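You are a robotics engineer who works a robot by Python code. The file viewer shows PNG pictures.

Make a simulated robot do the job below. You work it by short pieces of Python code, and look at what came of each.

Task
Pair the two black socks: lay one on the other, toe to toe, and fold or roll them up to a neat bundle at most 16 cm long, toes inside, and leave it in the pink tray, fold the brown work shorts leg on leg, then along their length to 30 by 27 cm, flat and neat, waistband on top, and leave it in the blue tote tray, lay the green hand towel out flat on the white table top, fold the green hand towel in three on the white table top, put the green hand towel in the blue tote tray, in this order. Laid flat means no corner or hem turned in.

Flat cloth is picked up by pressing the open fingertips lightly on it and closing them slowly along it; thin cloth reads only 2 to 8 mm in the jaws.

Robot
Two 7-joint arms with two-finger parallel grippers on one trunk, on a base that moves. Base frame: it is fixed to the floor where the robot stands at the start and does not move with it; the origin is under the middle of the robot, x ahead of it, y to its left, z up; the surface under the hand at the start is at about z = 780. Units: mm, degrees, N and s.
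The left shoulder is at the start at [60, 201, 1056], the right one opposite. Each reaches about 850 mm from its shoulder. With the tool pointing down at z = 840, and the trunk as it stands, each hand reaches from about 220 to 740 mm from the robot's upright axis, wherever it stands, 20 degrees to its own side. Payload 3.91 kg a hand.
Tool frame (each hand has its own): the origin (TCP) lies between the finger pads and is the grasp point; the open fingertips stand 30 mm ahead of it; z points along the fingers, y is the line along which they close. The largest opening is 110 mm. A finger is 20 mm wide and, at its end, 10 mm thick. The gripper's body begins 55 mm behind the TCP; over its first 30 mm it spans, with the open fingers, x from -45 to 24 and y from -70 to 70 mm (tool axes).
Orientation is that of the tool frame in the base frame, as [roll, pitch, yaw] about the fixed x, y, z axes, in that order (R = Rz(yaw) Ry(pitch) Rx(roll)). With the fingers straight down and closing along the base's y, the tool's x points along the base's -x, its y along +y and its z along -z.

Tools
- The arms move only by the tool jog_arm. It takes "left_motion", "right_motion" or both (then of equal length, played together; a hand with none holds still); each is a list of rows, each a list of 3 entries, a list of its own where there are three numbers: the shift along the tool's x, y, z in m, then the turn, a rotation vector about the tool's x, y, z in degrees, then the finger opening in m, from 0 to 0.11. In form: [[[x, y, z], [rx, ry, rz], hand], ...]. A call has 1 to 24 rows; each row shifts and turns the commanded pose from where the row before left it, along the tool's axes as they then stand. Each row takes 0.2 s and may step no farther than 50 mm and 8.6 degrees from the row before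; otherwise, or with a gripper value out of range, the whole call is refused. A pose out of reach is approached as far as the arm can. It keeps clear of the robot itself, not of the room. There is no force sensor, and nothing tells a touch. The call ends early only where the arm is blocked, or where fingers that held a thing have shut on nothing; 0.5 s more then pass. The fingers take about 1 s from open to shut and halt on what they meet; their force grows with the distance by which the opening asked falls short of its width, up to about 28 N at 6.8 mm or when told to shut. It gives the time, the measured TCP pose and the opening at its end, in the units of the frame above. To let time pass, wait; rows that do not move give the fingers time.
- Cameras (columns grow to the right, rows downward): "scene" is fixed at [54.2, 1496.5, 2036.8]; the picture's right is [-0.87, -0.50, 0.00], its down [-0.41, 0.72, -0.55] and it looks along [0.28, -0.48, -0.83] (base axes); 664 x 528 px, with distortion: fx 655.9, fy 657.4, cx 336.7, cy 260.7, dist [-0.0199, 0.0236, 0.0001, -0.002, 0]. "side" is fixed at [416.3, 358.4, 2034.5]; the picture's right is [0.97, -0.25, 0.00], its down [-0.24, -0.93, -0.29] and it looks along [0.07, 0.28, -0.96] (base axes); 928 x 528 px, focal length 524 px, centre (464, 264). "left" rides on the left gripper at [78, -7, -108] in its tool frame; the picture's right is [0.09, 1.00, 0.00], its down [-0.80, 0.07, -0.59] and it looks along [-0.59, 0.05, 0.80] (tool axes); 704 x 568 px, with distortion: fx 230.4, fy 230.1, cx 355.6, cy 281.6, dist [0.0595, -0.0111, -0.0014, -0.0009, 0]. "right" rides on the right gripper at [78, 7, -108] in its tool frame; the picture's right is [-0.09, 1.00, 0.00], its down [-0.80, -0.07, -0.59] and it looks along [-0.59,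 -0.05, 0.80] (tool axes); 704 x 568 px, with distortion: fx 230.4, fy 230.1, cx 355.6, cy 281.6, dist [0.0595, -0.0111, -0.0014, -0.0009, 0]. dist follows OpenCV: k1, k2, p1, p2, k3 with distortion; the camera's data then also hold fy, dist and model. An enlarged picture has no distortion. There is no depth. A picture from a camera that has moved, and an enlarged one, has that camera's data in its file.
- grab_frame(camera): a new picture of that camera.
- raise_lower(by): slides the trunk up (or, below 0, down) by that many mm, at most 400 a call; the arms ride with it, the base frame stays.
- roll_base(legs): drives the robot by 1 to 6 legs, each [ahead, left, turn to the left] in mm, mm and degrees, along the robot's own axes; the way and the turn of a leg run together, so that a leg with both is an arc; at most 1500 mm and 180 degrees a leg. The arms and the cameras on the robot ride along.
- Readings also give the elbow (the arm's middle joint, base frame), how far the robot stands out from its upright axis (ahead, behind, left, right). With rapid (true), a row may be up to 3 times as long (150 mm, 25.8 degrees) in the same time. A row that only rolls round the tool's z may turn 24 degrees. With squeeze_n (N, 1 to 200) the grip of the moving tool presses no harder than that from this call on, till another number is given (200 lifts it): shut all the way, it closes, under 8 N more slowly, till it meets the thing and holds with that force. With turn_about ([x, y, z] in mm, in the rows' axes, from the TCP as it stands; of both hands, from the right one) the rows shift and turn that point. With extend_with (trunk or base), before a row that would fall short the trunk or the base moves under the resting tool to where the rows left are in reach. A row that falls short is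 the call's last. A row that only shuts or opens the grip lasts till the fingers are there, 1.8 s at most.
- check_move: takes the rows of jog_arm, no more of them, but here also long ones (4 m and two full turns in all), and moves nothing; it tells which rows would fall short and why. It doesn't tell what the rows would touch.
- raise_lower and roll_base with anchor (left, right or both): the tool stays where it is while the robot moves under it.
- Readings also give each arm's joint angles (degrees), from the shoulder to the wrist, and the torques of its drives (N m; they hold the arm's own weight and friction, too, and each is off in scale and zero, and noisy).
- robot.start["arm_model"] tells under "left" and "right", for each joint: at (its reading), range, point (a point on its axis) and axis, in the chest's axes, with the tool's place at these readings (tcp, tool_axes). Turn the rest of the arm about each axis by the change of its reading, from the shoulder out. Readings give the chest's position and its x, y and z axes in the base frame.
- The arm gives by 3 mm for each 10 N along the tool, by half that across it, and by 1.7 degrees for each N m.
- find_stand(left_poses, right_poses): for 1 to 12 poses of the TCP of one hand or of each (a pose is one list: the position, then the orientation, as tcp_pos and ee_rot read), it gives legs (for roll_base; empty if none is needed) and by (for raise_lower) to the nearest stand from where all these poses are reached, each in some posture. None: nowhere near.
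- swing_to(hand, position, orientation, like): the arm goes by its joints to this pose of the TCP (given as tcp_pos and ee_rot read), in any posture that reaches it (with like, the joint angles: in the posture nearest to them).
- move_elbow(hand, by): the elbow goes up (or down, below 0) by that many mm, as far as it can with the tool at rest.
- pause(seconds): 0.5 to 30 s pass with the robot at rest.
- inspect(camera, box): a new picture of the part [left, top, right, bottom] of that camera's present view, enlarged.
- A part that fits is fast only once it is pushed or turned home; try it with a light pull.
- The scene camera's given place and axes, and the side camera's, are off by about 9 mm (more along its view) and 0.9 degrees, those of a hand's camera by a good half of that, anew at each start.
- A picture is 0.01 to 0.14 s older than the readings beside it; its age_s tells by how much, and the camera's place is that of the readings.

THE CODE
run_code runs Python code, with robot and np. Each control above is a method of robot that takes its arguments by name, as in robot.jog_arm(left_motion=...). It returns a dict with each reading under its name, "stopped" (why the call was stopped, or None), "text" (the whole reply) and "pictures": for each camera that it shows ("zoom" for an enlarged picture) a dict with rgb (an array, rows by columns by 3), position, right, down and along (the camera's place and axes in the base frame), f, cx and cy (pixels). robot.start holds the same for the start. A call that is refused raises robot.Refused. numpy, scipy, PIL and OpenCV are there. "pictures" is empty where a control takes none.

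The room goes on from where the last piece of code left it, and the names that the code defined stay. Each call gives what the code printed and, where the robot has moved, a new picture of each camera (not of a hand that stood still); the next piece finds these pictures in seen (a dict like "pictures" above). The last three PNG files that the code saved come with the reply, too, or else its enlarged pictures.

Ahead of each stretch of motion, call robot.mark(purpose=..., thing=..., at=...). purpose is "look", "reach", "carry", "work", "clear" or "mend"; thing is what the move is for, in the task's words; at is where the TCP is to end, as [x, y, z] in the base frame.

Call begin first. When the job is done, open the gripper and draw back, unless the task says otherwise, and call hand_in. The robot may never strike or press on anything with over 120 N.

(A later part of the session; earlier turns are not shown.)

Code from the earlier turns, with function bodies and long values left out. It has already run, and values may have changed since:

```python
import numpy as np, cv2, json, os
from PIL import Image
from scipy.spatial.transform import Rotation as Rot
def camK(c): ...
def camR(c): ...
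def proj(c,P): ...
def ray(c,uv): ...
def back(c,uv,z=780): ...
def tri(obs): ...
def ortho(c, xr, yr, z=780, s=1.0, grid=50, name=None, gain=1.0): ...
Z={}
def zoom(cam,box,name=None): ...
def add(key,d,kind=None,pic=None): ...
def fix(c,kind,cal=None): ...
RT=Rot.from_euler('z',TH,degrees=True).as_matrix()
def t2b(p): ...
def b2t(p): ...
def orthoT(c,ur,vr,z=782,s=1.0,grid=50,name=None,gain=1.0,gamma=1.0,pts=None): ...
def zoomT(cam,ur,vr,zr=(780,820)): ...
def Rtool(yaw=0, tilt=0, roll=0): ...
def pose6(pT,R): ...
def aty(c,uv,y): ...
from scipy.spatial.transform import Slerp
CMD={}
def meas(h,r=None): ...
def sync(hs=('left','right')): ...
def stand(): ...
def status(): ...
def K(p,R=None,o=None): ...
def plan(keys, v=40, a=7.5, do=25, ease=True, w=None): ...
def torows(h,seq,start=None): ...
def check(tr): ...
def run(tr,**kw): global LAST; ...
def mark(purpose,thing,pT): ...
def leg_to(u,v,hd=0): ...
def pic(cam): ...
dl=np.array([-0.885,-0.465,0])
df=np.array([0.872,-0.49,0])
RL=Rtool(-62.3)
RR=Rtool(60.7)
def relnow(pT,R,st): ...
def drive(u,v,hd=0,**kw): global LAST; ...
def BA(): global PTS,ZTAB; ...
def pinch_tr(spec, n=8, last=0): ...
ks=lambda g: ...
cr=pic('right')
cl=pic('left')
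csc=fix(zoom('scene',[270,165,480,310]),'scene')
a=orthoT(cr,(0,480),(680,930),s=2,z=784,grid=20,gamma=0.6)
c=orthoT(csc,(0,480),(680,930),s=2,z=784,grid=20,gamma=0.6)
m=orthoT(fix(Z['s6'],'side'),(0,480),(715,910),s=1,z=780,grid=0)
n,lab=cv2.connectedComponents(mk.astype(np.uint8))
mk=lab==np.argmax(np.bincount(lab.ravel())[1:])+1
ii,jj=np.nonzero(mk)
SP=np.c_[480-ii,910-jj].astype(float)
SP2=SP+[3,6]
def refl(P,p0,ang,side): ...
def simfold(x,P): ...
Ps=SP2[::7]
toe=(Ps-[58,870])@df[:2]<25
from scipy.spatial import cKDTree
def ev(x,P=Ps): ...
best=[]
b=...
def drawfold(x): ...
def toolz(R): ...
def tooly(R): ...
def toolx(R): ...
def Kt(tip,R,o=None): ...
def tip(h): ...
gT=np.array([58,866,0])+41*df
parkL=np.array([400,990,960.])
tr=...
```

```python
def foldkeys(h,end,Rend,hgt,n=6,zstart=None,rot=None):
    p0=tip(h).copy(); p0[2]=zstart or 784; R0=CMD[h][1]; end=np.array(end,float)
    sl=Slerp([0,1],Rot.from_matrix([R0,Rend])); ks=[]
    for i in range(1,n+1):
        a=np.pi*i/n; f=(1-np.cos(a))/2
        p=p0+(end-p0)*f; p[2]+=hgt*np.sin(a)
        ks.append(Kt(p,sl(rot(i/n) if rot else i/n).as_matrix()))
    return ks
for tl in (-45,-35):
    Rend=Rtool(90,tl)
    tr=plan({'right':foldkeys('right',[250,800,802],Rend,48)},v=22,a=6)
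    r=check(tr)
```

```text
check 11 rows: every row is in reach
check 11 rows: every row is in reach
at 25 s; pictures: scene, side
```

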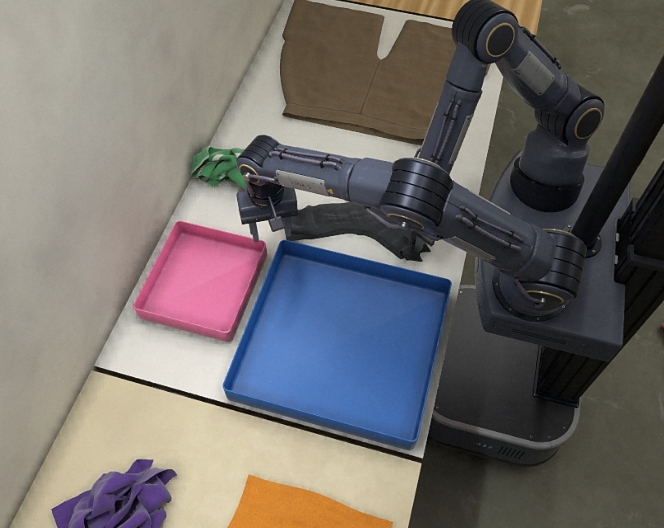

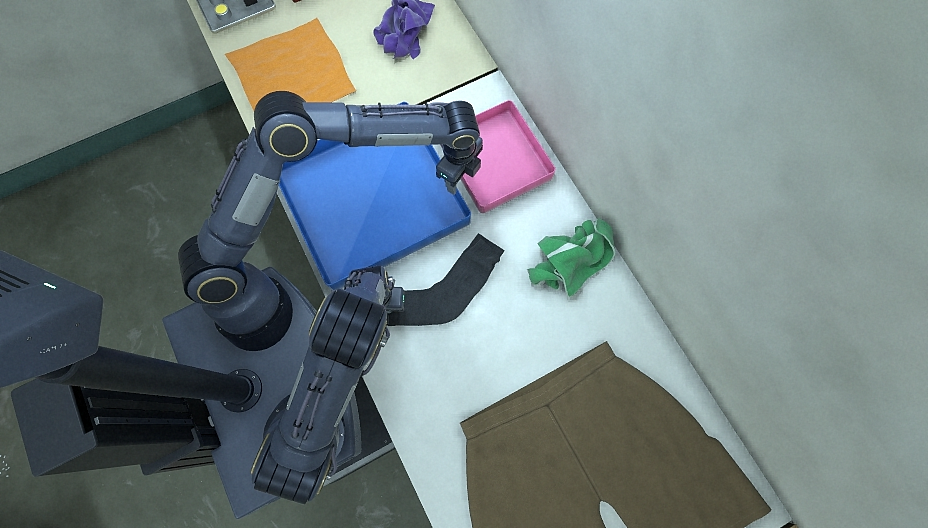

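```python
Rend=Rtool(90,-45)
ks=foldkeys('right',[250,800,803],Rend,48)
mark('work','black socks',ks[-1][0])
run(plan({'right':ks},v=22,a=6)); status()
zoom('right',[180,120,520,340],'z2.png'); zoom('scene',[290,170,450,280],'z1.png'); zoom('left',[0,100,350,330],'z3.png');
```

```text
left T [400.  988.9 960.5] err [ 0.  -1.1  0.5] ang 0.2 open 54.8 q [ -1  49   8  64 -27  71 -47] tq [-5.8, -16.99, 1.08, -6.21, 0.01, -0.04, 0.05]
right T [271.6 799.1 824.3] err [ 0.4 -0.9  0.1] ang 0.3 open 7.8 q [ -9  84  20  46 -19 101 -56] tq [-6.82, -16.73, 2.23, -3.97, 0.46, 0.61, -0.12]
stand [-200.6  788.6] 0.6 chest z 1056.1 t 28.0 stopped None
at 28 s; pictures: scene, right, side, z2.png, z1.png, z3.png
```

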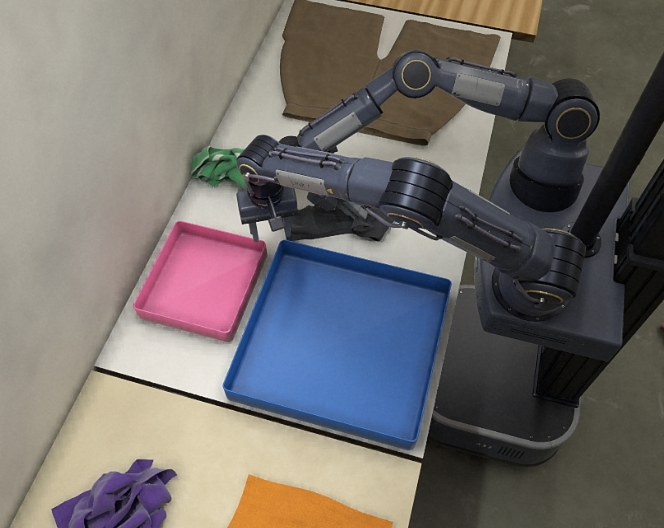

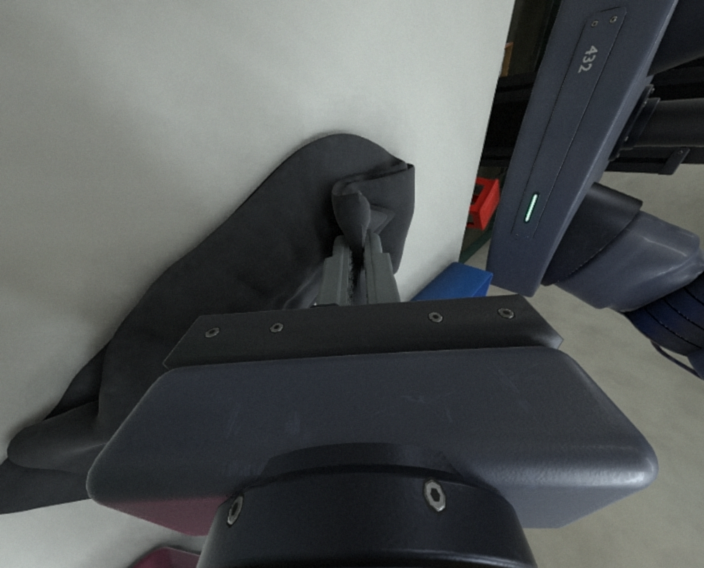

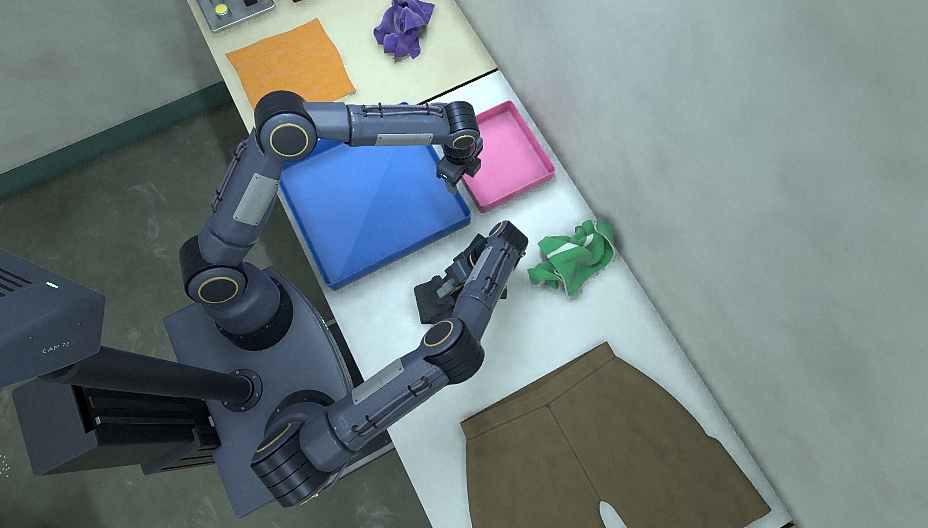

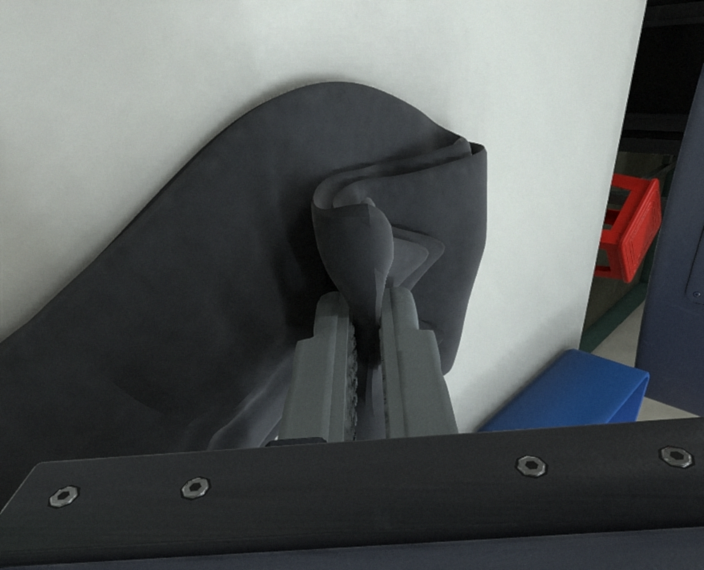

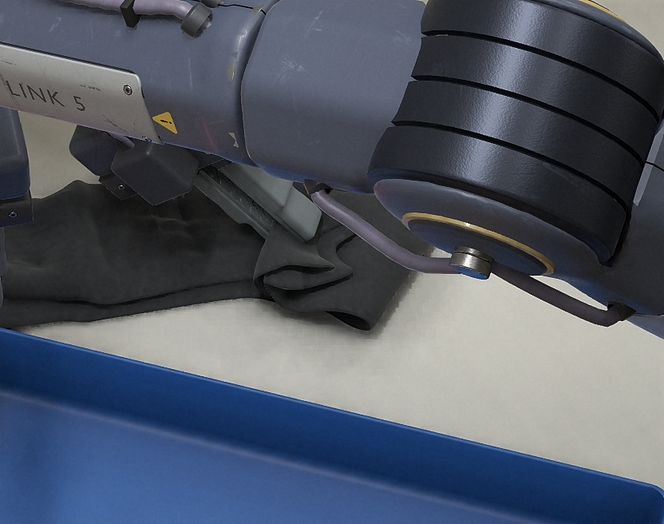

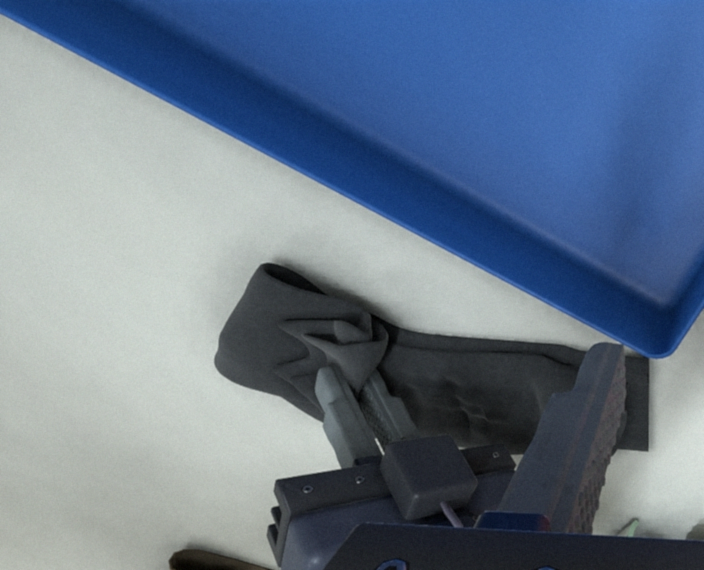

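```python
cl=fix(zoom('left',[0,100,350,330]),'left')
print([b2t(back(cl,uv,z)).round(0) for uv,z in [((216,362),790),((268,263),790)]])
R=CMD['right'][1]; y=tooly(R); y=y if y[2]>0 else -y
p=b2t(CMD['right'][0])
mark('clear','black socks',[300,620,930])
tr=plan({'right':[K(p+y*19,o=46),K(p+y*19+[45,0,3]),K(p+y*19+[70,-15,45]),K([300,620,930],Rtool(45,-10))]},v=[8,15,25,40],do=12)
run(tr); status()
zoom('side',[390,215,530,340],'z2.png'); zoom('scene',[270,170,430,280],'z1.png'); zoom('left',[0,100,350,330],'z3.png');
```

```text
[array([177., 759., 790.]), array([199., 847., 790.])]
!! time_s: 31.4
left_tcp_pos: [545.3, 887.6, 960.3]
left_ee_rot: [-179.9, 0.1, 131.4]
left_opening: 54.8
left_joint angles: [-0.7, 48.8, 7.4, 64.2, -27.0, 71.3, -47.1]
left_joint torques: [-5.77, -17.33, 1.22, -5.88, -0.05, -0.03, 0.06]
left_elbow: [246.0, 895.0, 1267.0]
right_tcp_pos: [511.3, 676.1, 861.3]
right_ee_rot: [135.0, 0.2, -76.7]
right_opening: 46.4
right_joint angles: [-16.2, 88.2, -2.4, 25.1, 0.0, 114.6, -66.1]
right_joint torques: [-6.49, -18.8, 0.9, -5.46, 0.32, 0.7, -0.05]
right_elbow: [408.0, 532.0, 1099.0]
right hand out of reach, approached as far as the arm can: row 9 (row 9: joint 6 at its end (1 is at the shoulder); short by 9.0 mm and 0.0 degrees)
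right joints allow a turn about the tool's z of: [240.0, -110.0]
trunk travel left (down, up): [-500.0, 90.0]
robot x, y, heading: [8.0, 552.4, 14.1]
stands out: [720.0, 290.0, 350.0, 290.0]
chest position: [10.0, 554.2, 1056.4]
chest axes: [[0.9708, 0.2399, -0.003], [-0.2399, 0.9708, -0.0006], [0.0027, 0.0013, 1.0]]
Traceback (most recent call last):
  File "code29", line 8, in <module>
    run(tr); status()
    ~~~^^^^
  File "code10", line 71, in run
    print('!!',r['text']); sync(list(tr)); raise RuntimeError('move stopped')
                                           ^^^^^^^^^^^^^^^^^^^^^^^^^^^^^^^^^^
RuntimeError: move stopped
at 31 s; pictures: scene, right, side, 074_zoom.png
```

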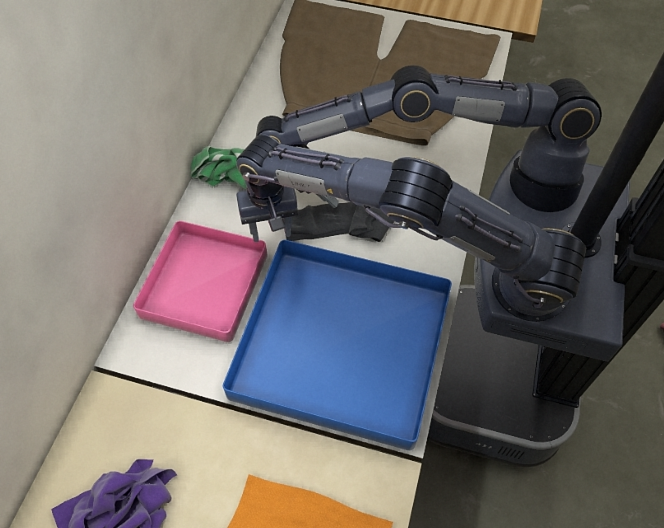

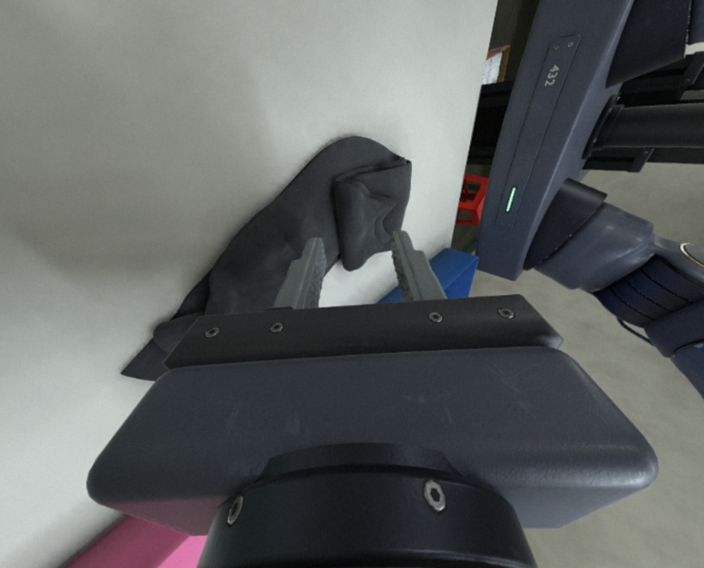

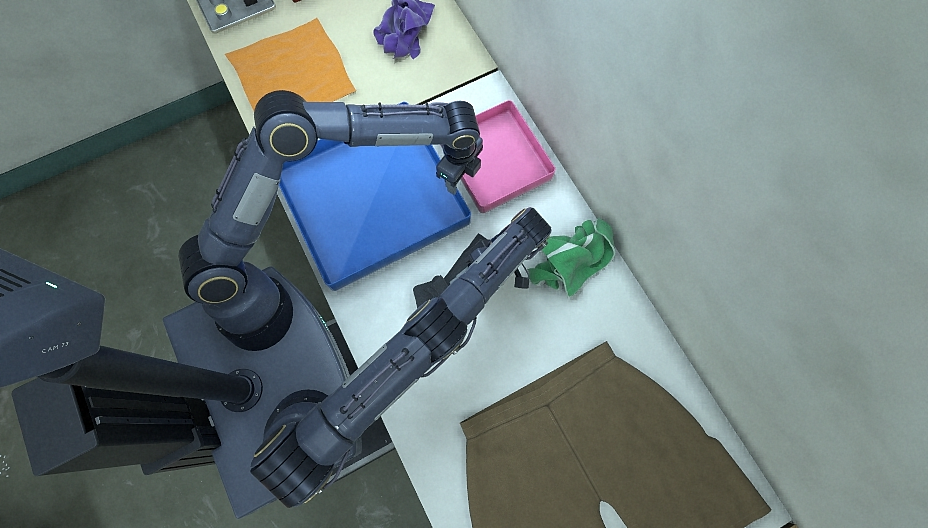

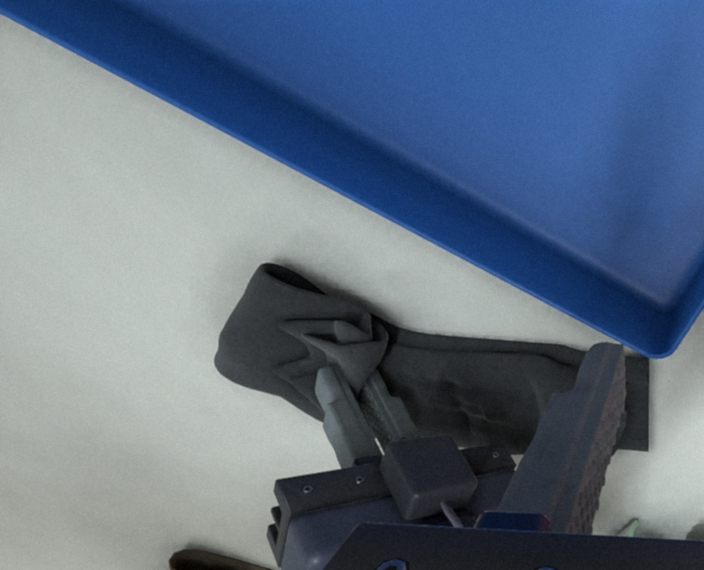

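```python
_run=run
def run(tr,chk=True,**kw):
    if chk:
        n=len(next(iter(tr.values()))); idx=list(range(n)) if n<=24 else list(np.unique(np.linspace(0,n-1,24).round().astype(int)))
        r=robot.check_move(**{h+'_motion':torows(h,[s[i] for i in idx]) for h,s in tr.items()})
        if 'every row is in reach' not in r['text']:
            print('NOT RUN:',n,r['text']); raise RuntimeError('check failed')
    return _run(tr,**kw)
CMD['right'][2]=46
tr=plan({'right':[K([310,740,900],Rtool(75,-30)),K([280,590,930],Rtool(40,0))]},v=[35,45])
run(tr); status()
cs=fix(zoom('side',[390,215,530,340],'z2.png'),'side'); zoom('scene',[270,170,430,280],'z1.png'); cl=fix(zoom('left',[0,100,350,330]),'left')
a=orthoT(cs,(140,480),(680,930),s=2.5,z=785,grid=20,gamma=0.6); b=orthoT(cl,(140,480),(680,930),s=2.5,z=785,grid=20,gamma=0.6)
Image.fromarray(np.hstack([a,b])).save('o1.png')
```

```text
left T [400.1 988.5 960.4] err [ 0.1 -1.5  0.4] ang 0.2 open 54.8 q [ -1  49   7  64 -27  71 -47] tq [-5.92, -17.47, 1.49, -6.06, 0.02, -0.07, 0.02]
right T [279.4 589.4 930.8] err [-0.6 -0.6  0.8] ang 0.3 open 46.4 q [-20  35 -23  99  -9  49 -33] tq [-4.18, -10.06, 0.31, -5.51, 0.11, 0.12, -0.06]
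stand [-200.6  788.7] 0.6 chest z 1056.5 t 34.2 stopped None
at 34 s; pictures: scene, right, side, z2.png, z1.png, o1.png
```

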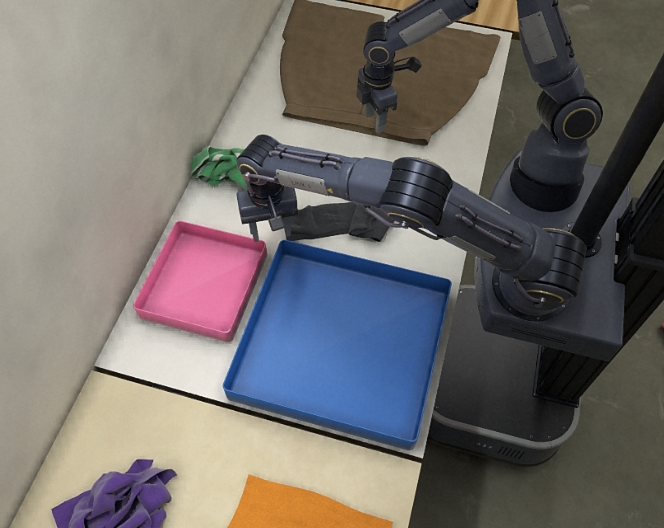

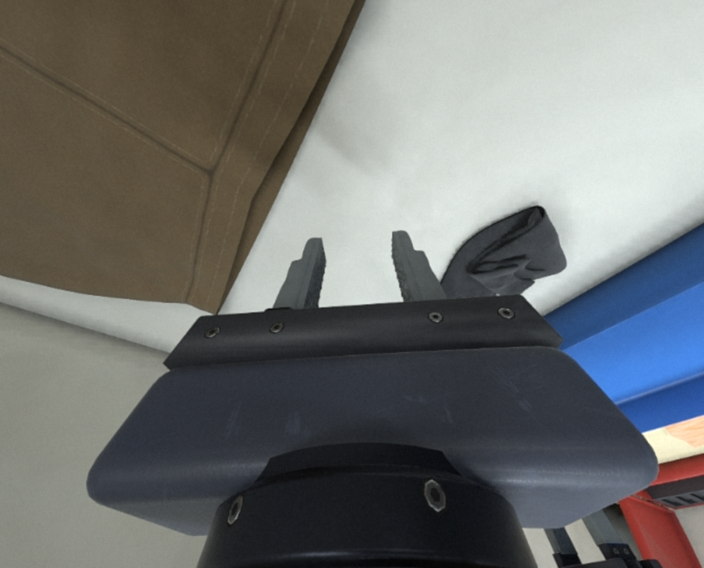

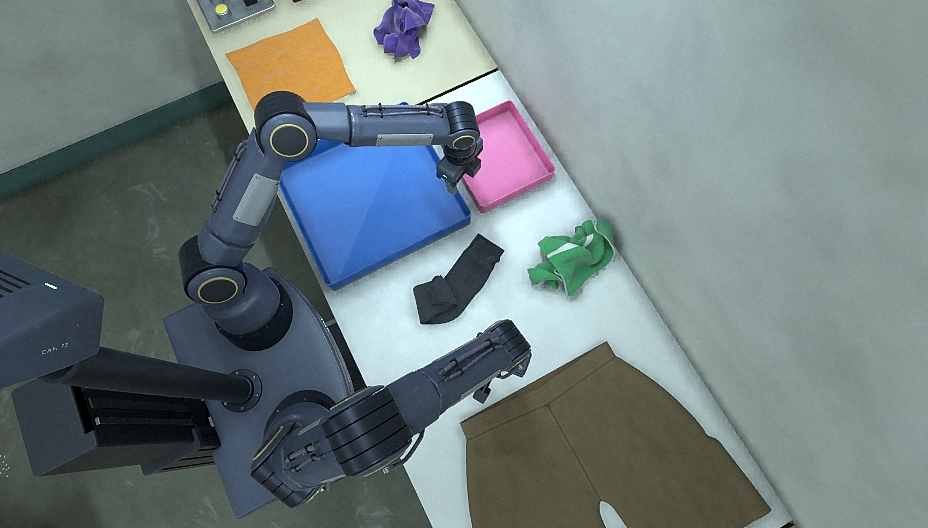

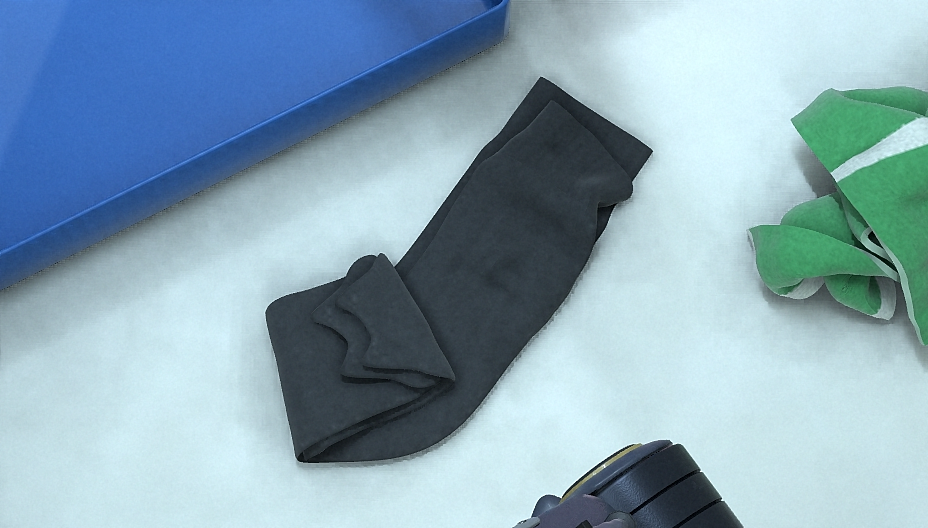

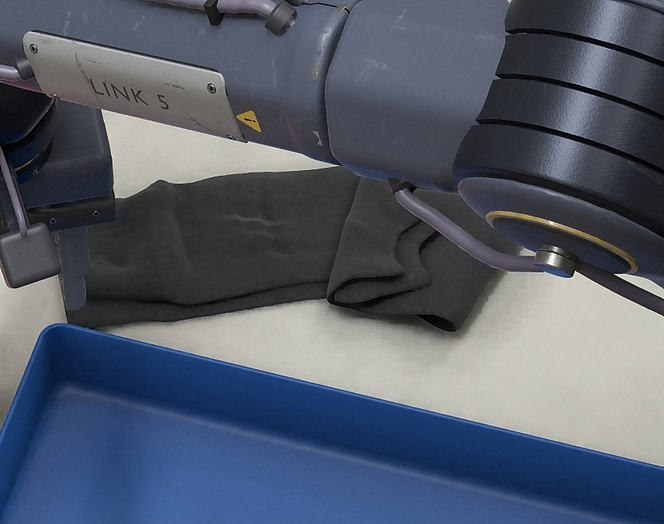

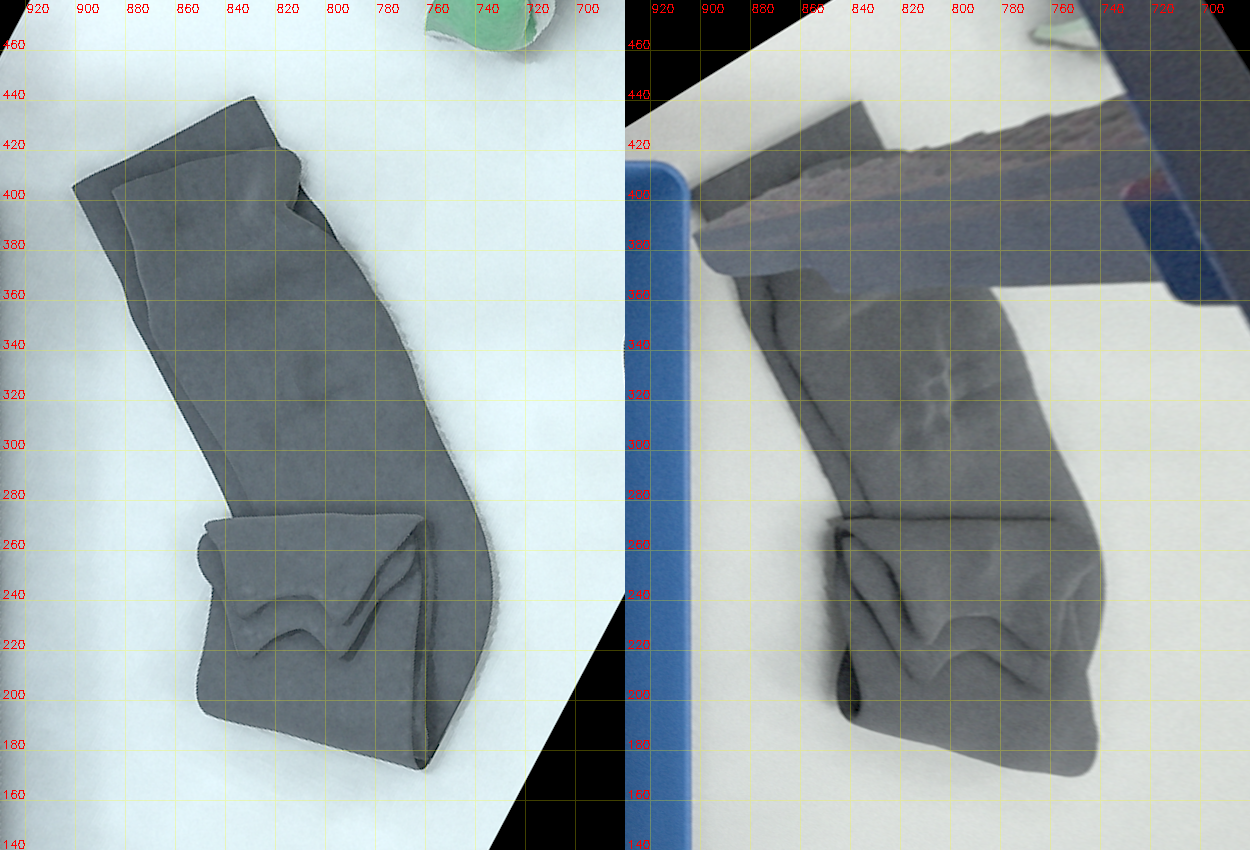

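```python
cuff=np.array([422.5,866,0]); 
gC=cuff+30*dl+np.array([0.465,-0.885,0])*3
def lean(R,dirn,deg):
    # lean the fingers toward the table direction dirn by deg
    d=RT@np.array([dirn[0],dirn[1],0.]); d/=np.linalg.norm(d)
    ax=np.cross([0,0,-1.],d)
    return Rot.from_rotvec(ax*np.radians(deg)).as_matrix()@R
RC=lean(RL,dl,2.5)
mark('reach','black socks',gC+[0,0,810])
tr=plan({'left':[Kt(gC+[0,25,870],RC,44),Kt(gC+[0,0,810],RC),Kt(gC+[0,0,790],RC),Kt(gC+[0,0,780.3],RC)]},v=[45,35,22,12])
run(tr); status()
zoom('left',[240,150,480,330],'z1.png')
run(pinch_tr({'left':19*dl},n=7)); status()
zoom('left',[240,150,480,330],'z2.png');
```

```text
left T [398.6 847.5 813.4] err [ 0.1 -2.5  3.1] ang 0.4 open 43.9 q [-10  70   6  59 -28  60 -34] tq [-5.26, -14.9, -0.06, -3.43, -0.06, -0.32, 0.07]
right T [279.5 589.7 930.3] err [-0.5 -0.3  0.3] ang 0.3 open 46.4 q [-20  35 -23  98  -9  49 -33] tq [-3.99, -10.61, 0.67, -5.09, 0.18, 0.05, 0.0]
stand [-200.6  788.7] 0.6 chest z 1056.6 t 36.3 stopped None
left T [382.8 839.  813.6] err [ 1.1 -2.2  3.3] ang 0.4 open 5.9 q [-11  68   6  64 -28  57 -32] tq [-5.79, -14.71, 0.41, -2.49, 0.16, 0.11, 0.12]
right T [279.9 589.8 930.3] err [-0.1 -0.2  0.3] ang 0.3 open 46.4 q [-20  35 -23  98  -9  49 -33] tq [-4.43, -10.44, 0.23, -4.51, 0.1, 0.06, -0.03]
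stand [-200.6  788.7] 0.6 chest z 1056.5 t 43.0 stopped None
at 43 s; pictures: scene, left, side, z1.png, z2.png
```

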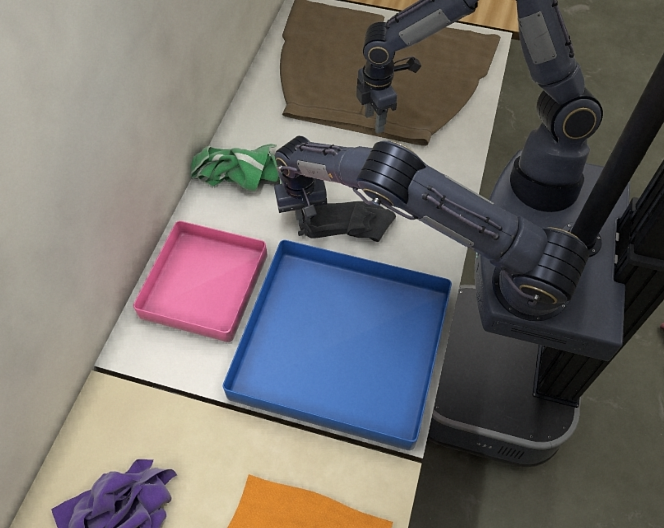

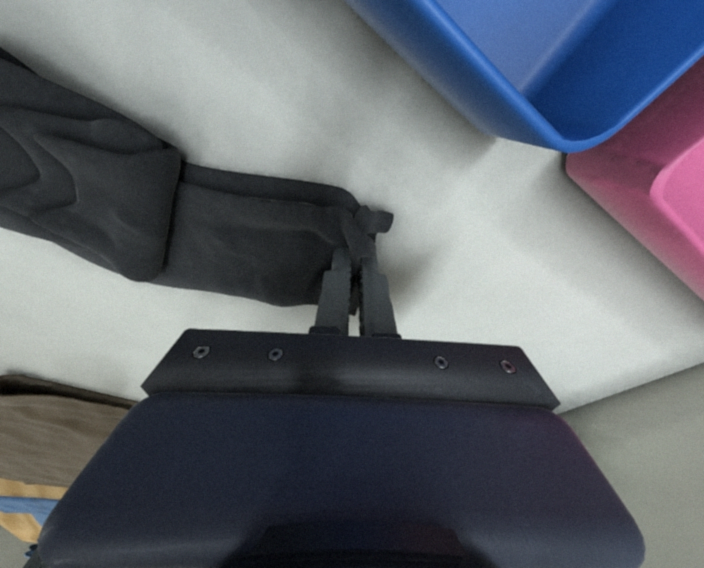

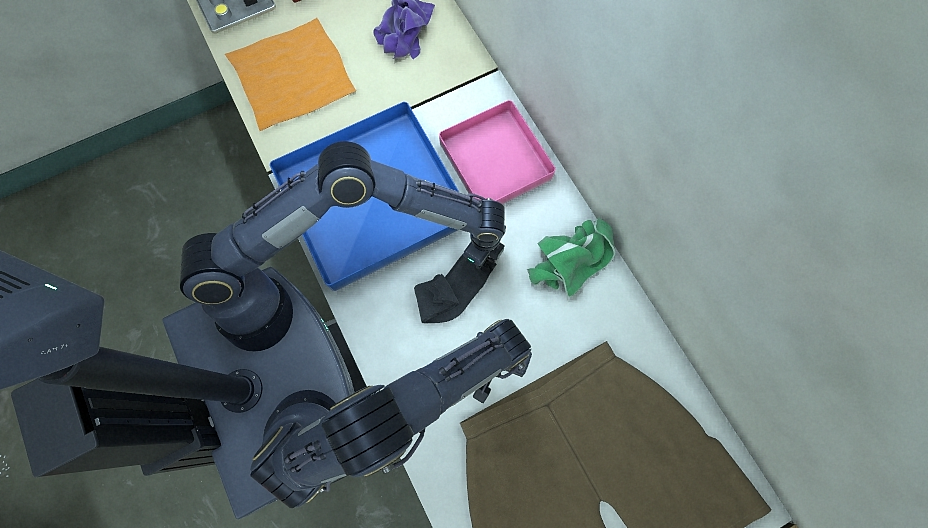

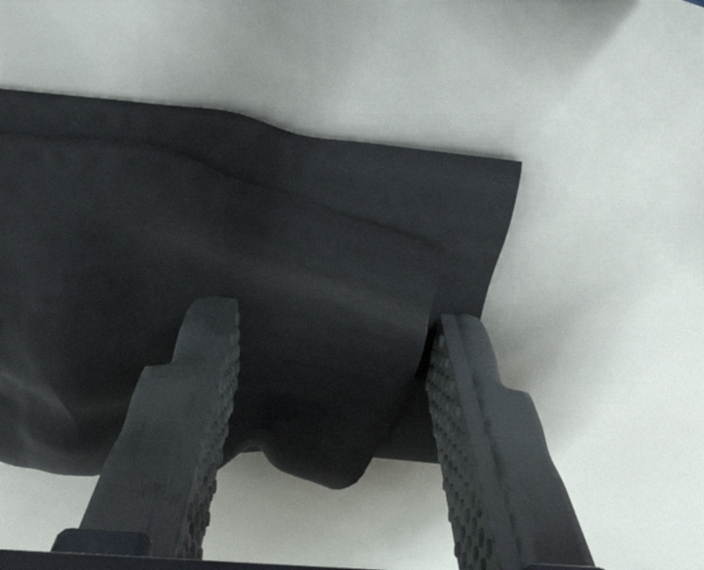

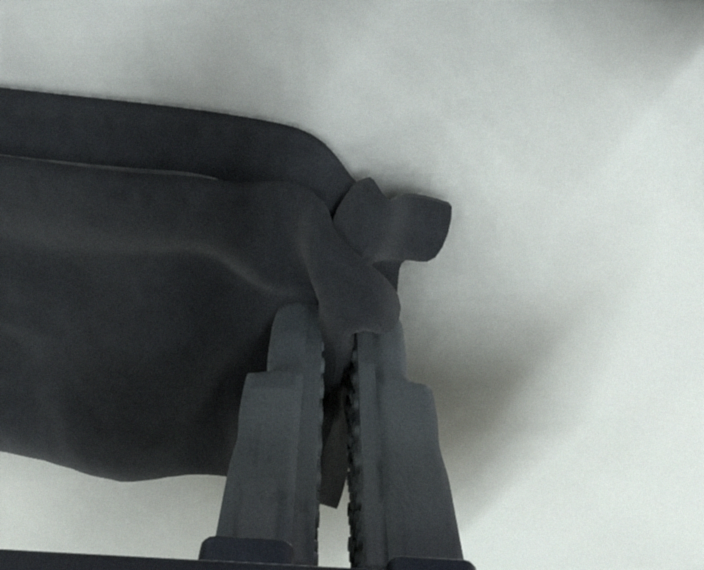

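```python
Rend=Rtool(-90,45)
ks=foldkeys('left',[224,803,818],Rend,55)
mark('work','black socks',ks[-1][0])
run(plan({'left':ks},v=22,a=6)); status()
zoom('left',[180,120,520,340],'z2.png'); zoom('scene',[290,170,450,280],'z1.png'); cs=fix(zoom('side',[390,235,510,340],'z3.png'),'side')
```

```text
left T [202.9 801.8 838.6] err [ 0.1 -1.2 -0.6] ang 0.3 open 5.2 q [-91  87 -55 128 -18 -23  -2] tq [-1.67, -12.83, -5.97, -0.13, 0.29, 0.04, 0.03]
right T [280.  589.3 930.1] err [-0.  -0.7  0.1] ang 0.3 open 46.4 q [-20  35 -23  98  -9  49 -33] tq [-4.32, -10.35, 0.61, -4.97, 0.06, 0.1, -0.08]
stand [-200.6  788.7] 0.6 chest z 1056.1 t 47.1 stopped None
at 47 s; pictures: scene, left, side, z2.png, z1.png, z3.png
```

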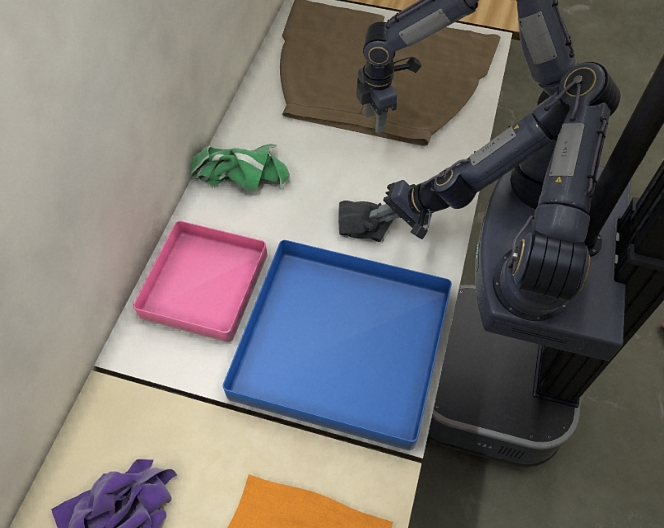

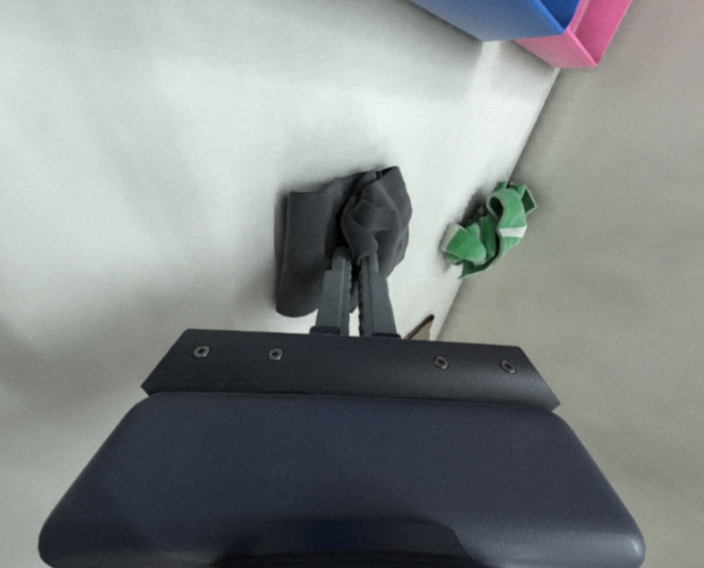

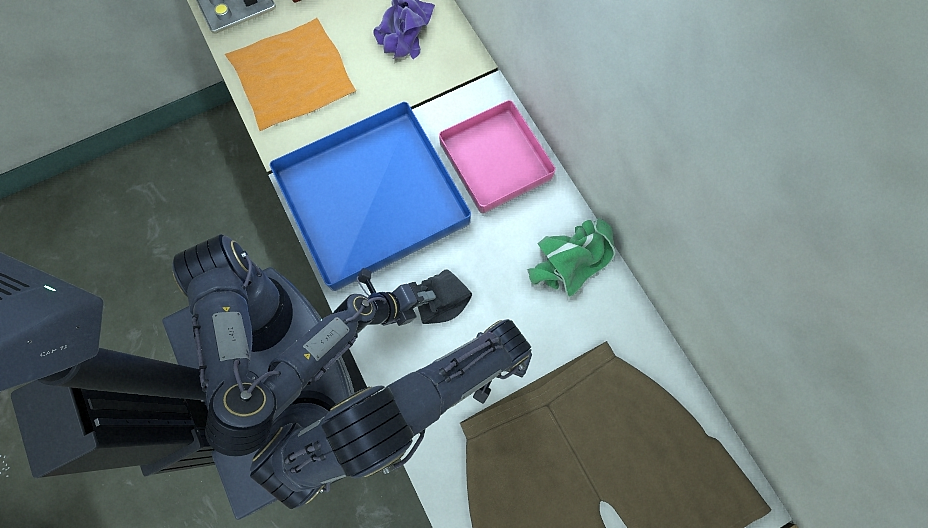

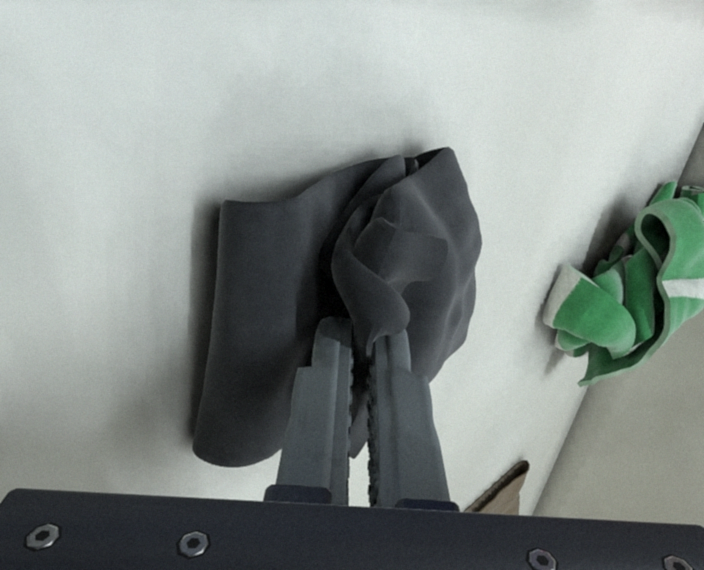

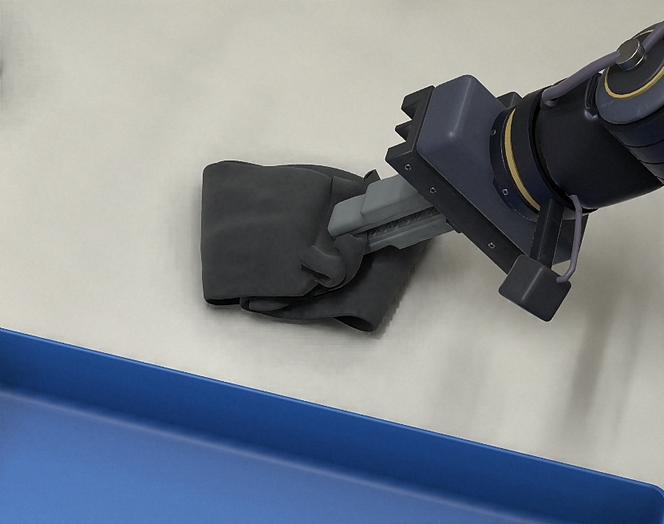

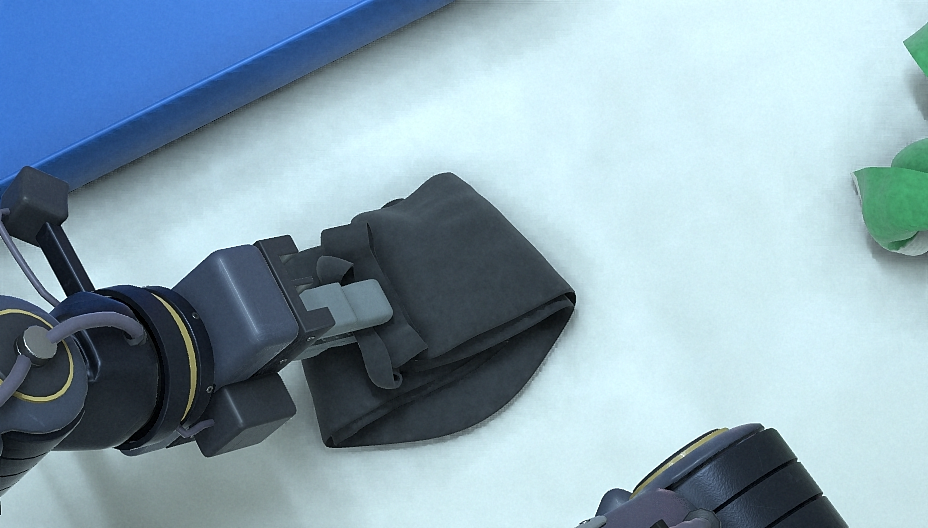

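```python
for uv,z in [((576,300),792),((448,173),795),((328,446),790),((480,418),784)]:
    print(b2t(back(cs,uv,z)).round(0))
orthoT(cs,(140,340),(700,900),s=4,z=793,grid=20,gamma=0.6,name='o1.png');
```

```text
[315. 765. 792.]
[290. 850. 795.]
[178. 758. 790.]
[248. 737. 784.]
at 47 s; pictures: o1.png
```

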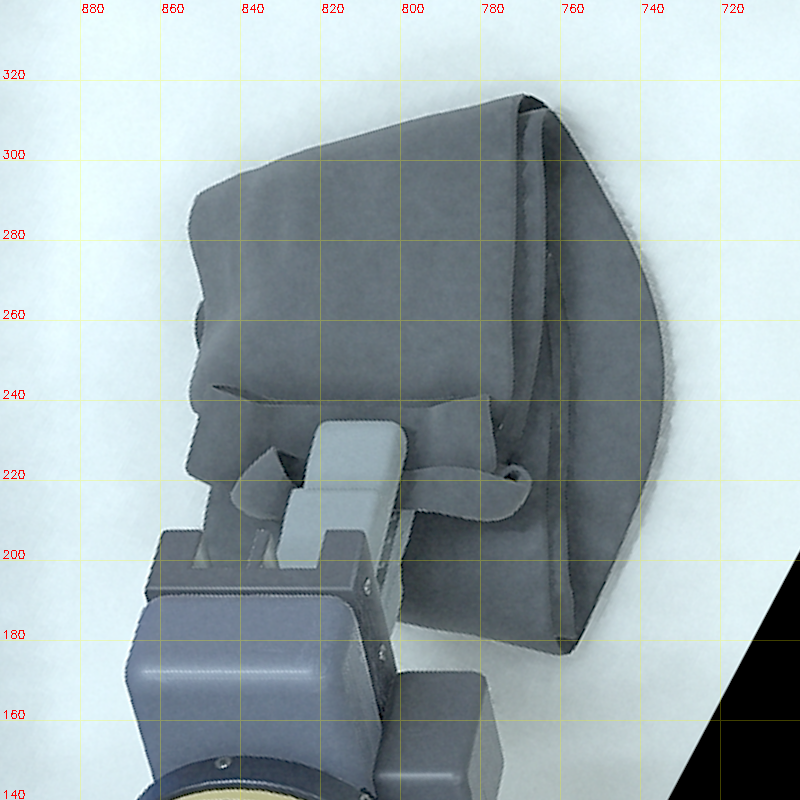

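```python
R=CMD['left'][1]; y=tooly(R); y=y if y[2]>0 else -y
t0=tip('left')
mark('clear','black socks',[200,803,900])
t1=t0+y*15
tr=plan({'left':[Kt(t1,R,36),Kt(t1+[-52,0,-2],Rtool(-90,32)),Kt(t1+[-58,0,28],Rtool(-75,20),70),K([205,803,905],Rtool(-45,10),100)]},v=[7,15,25,35],do=12)
run(tr); status()
zoom('scene',[290,170,450,280],'z1.png'); cs=fix(zoom('side',[390,235,510,340],'z3.png'),'side'); cl=fix(zoom('left',[200,100,520,340],'z2.png'),'left')
```

```text
left T [204.1 802.4 904.5] err [-0.9 -0.6 -0.5] ang 0.3 open 99.5 q [-49  42 -22 112 -16  31   0] tq [-3.74, -10.93, -1.57, -4.32, -0.16, -0.26, 0.08]
right T [279.9 589.7 930.2] err [-0.1 -0.3  0.2] ang 0.3 open 46.4 q [-20  35 -23  98  -9  49 -33] tq [-4.34, -10.39, 0.09, -4.62, 0.06, 0.12, -0.03]
stand [-200.6  788.7] 0.6 chest z 1056.1 t 50.7 stopped None
at 51 s; pictures: scene, left, side, z1.png, z3.png, z2.png
```

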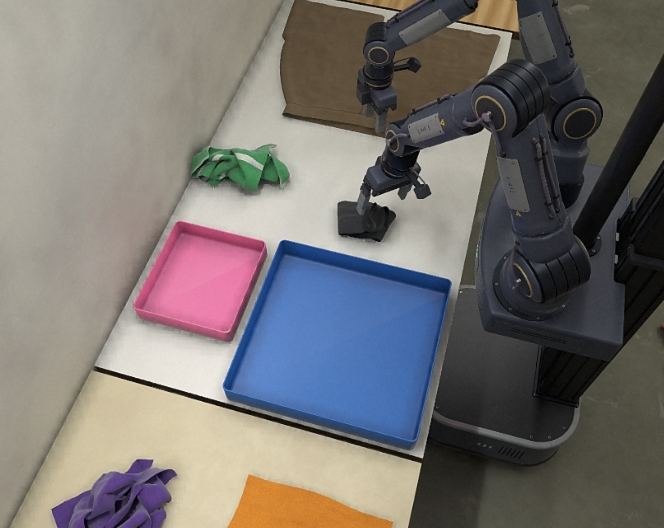

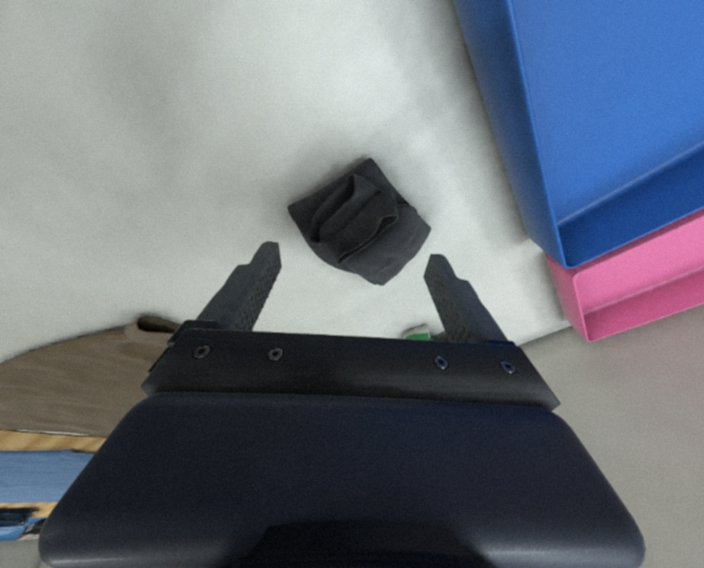

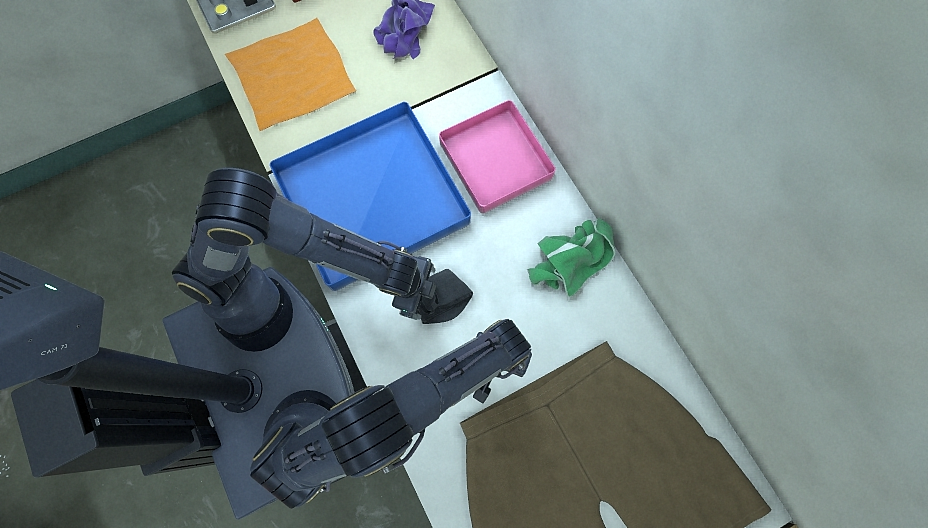

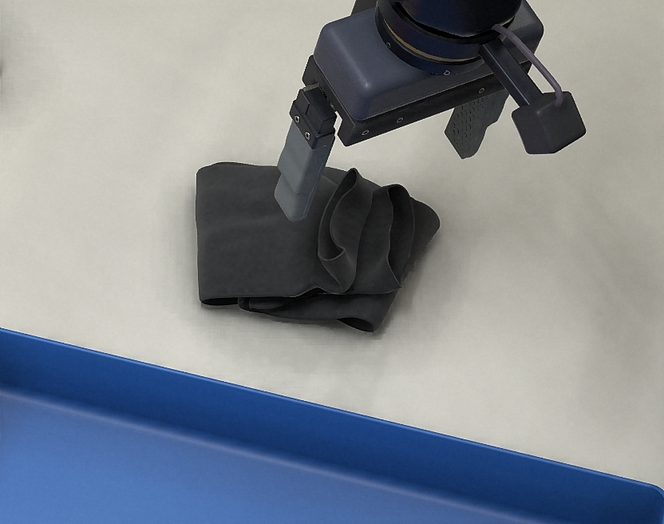

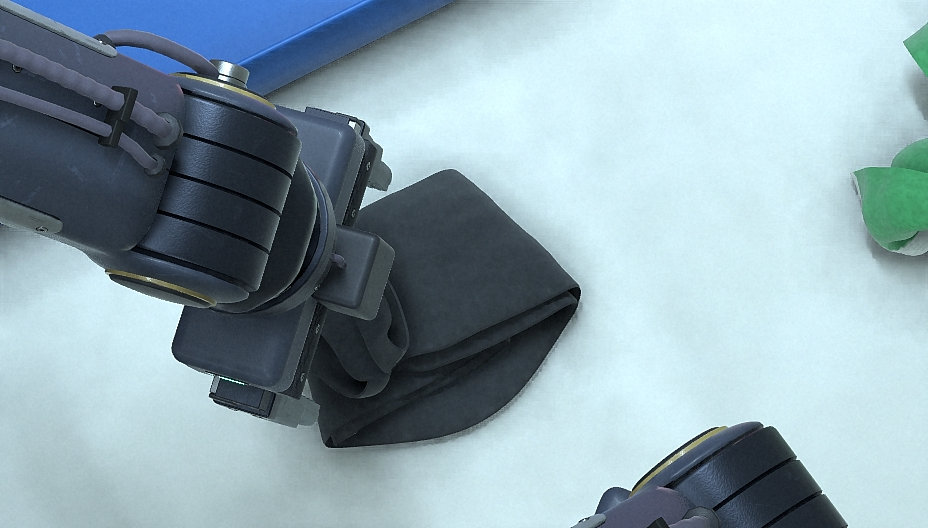

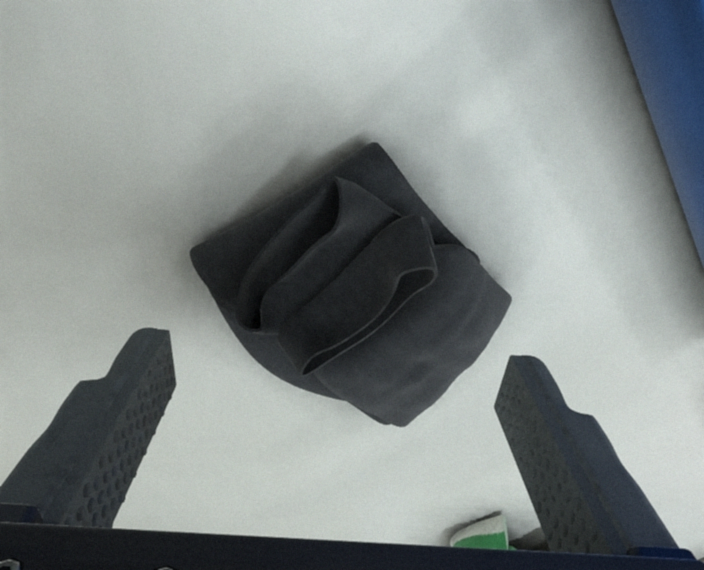

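```python
csc=fix(zoom('scene',[290,170,450,280]),'scene')
for n,o in dict(curlR=[(csc,(354,168)),(cl,(306,373))],curlL=[(csc,(327,262)),(cl,(432,268))],innerR=[(csc,(397,185)),(cl,(255,331))],innerL=[(csc,(392,291)),(cl,(338,178))],
                foldR=[(csc,(203,166)),(cl,(402,425)),(cs,(579,288))],foldL=[(csc,(201,300)),(cl,(511,298)),(cs,(452,170))]).items():
    X,e=tri(o); print(n,b2t(X).round(0),np.round(e,1))
```

```text
curlR [227. 776. 837.] [0.8 0.8]
curlL [227. 837. 831.] [0.2 0.2]
innerR [203. 773. 829.] [0.4 0.4]
innerL [190. 828. 805.] [0.3 0.3]
foldR [318. 768. 797.] [1.2 1.1 1. ]
foldL [294. 852. 788.] [0.7 0.3 0.6]
at 51 s; pictures: 102_zoom.png
```

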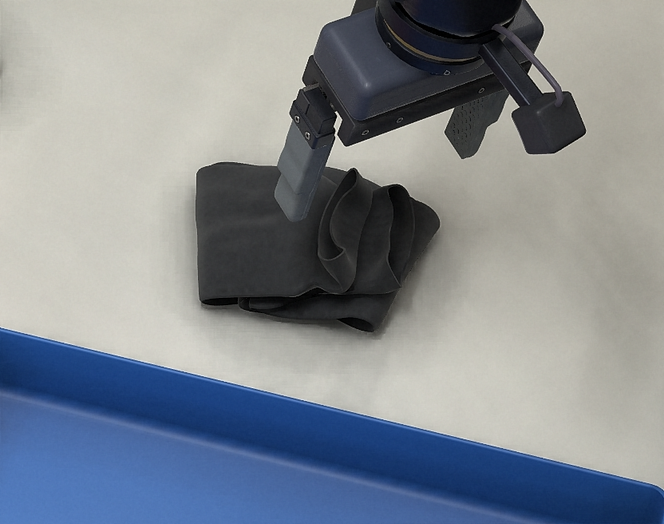

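```python
Rs=Rtool(0,15)
mark('work','black socks',[165,804,832])
tr=plan({'left':[Kt([262,803,850],Rs,30),Kt([258,803,818],Rs),Kt([228,803,811],Rs),Kt([198,803,803],Rs),Kt([175,803,801],Rs),Kt([178,802,835],Rs,60),Kt([228,798,862],Rtool(0,15),110)]},v=[35,22,14,12,12,22,30],do=22)
run(tr); status()
csc=fix(zoom('scene',[290,170,450,280],'z1.png'),'scene'); cs=fix(zoom('side',[390,235,510,340],'z3.png'),'side'); cl=fix(zoom('left',[200,100,520,340],'z2.png'),'left')
```

```text
left T [219.9 797.4 890.6] err [-0.4 -0.6 -0.4] ang 0.3 open 109.8 q [-59  49 -34 112   0  23  32] tq [-3.65, -11.09, -2.45, -3.9, -0.02, -0.38, 0.1]
right T [279.9 589.6 930.2] err [-0.1 -0.4  0.2] ang 0.3 open 46.4 q [-20  35 -23  98  -9  49 -33] tq [-4.22, -10.31, 0.6, -5.08, 0.08, 0.07, -0.11]
stand [-200.6  788.7] 0.6 chest z 1056.1 t 55.3 stopped None
at 55 s; pictures: scene, left, side, z1.png, z3.png, z2.png
```

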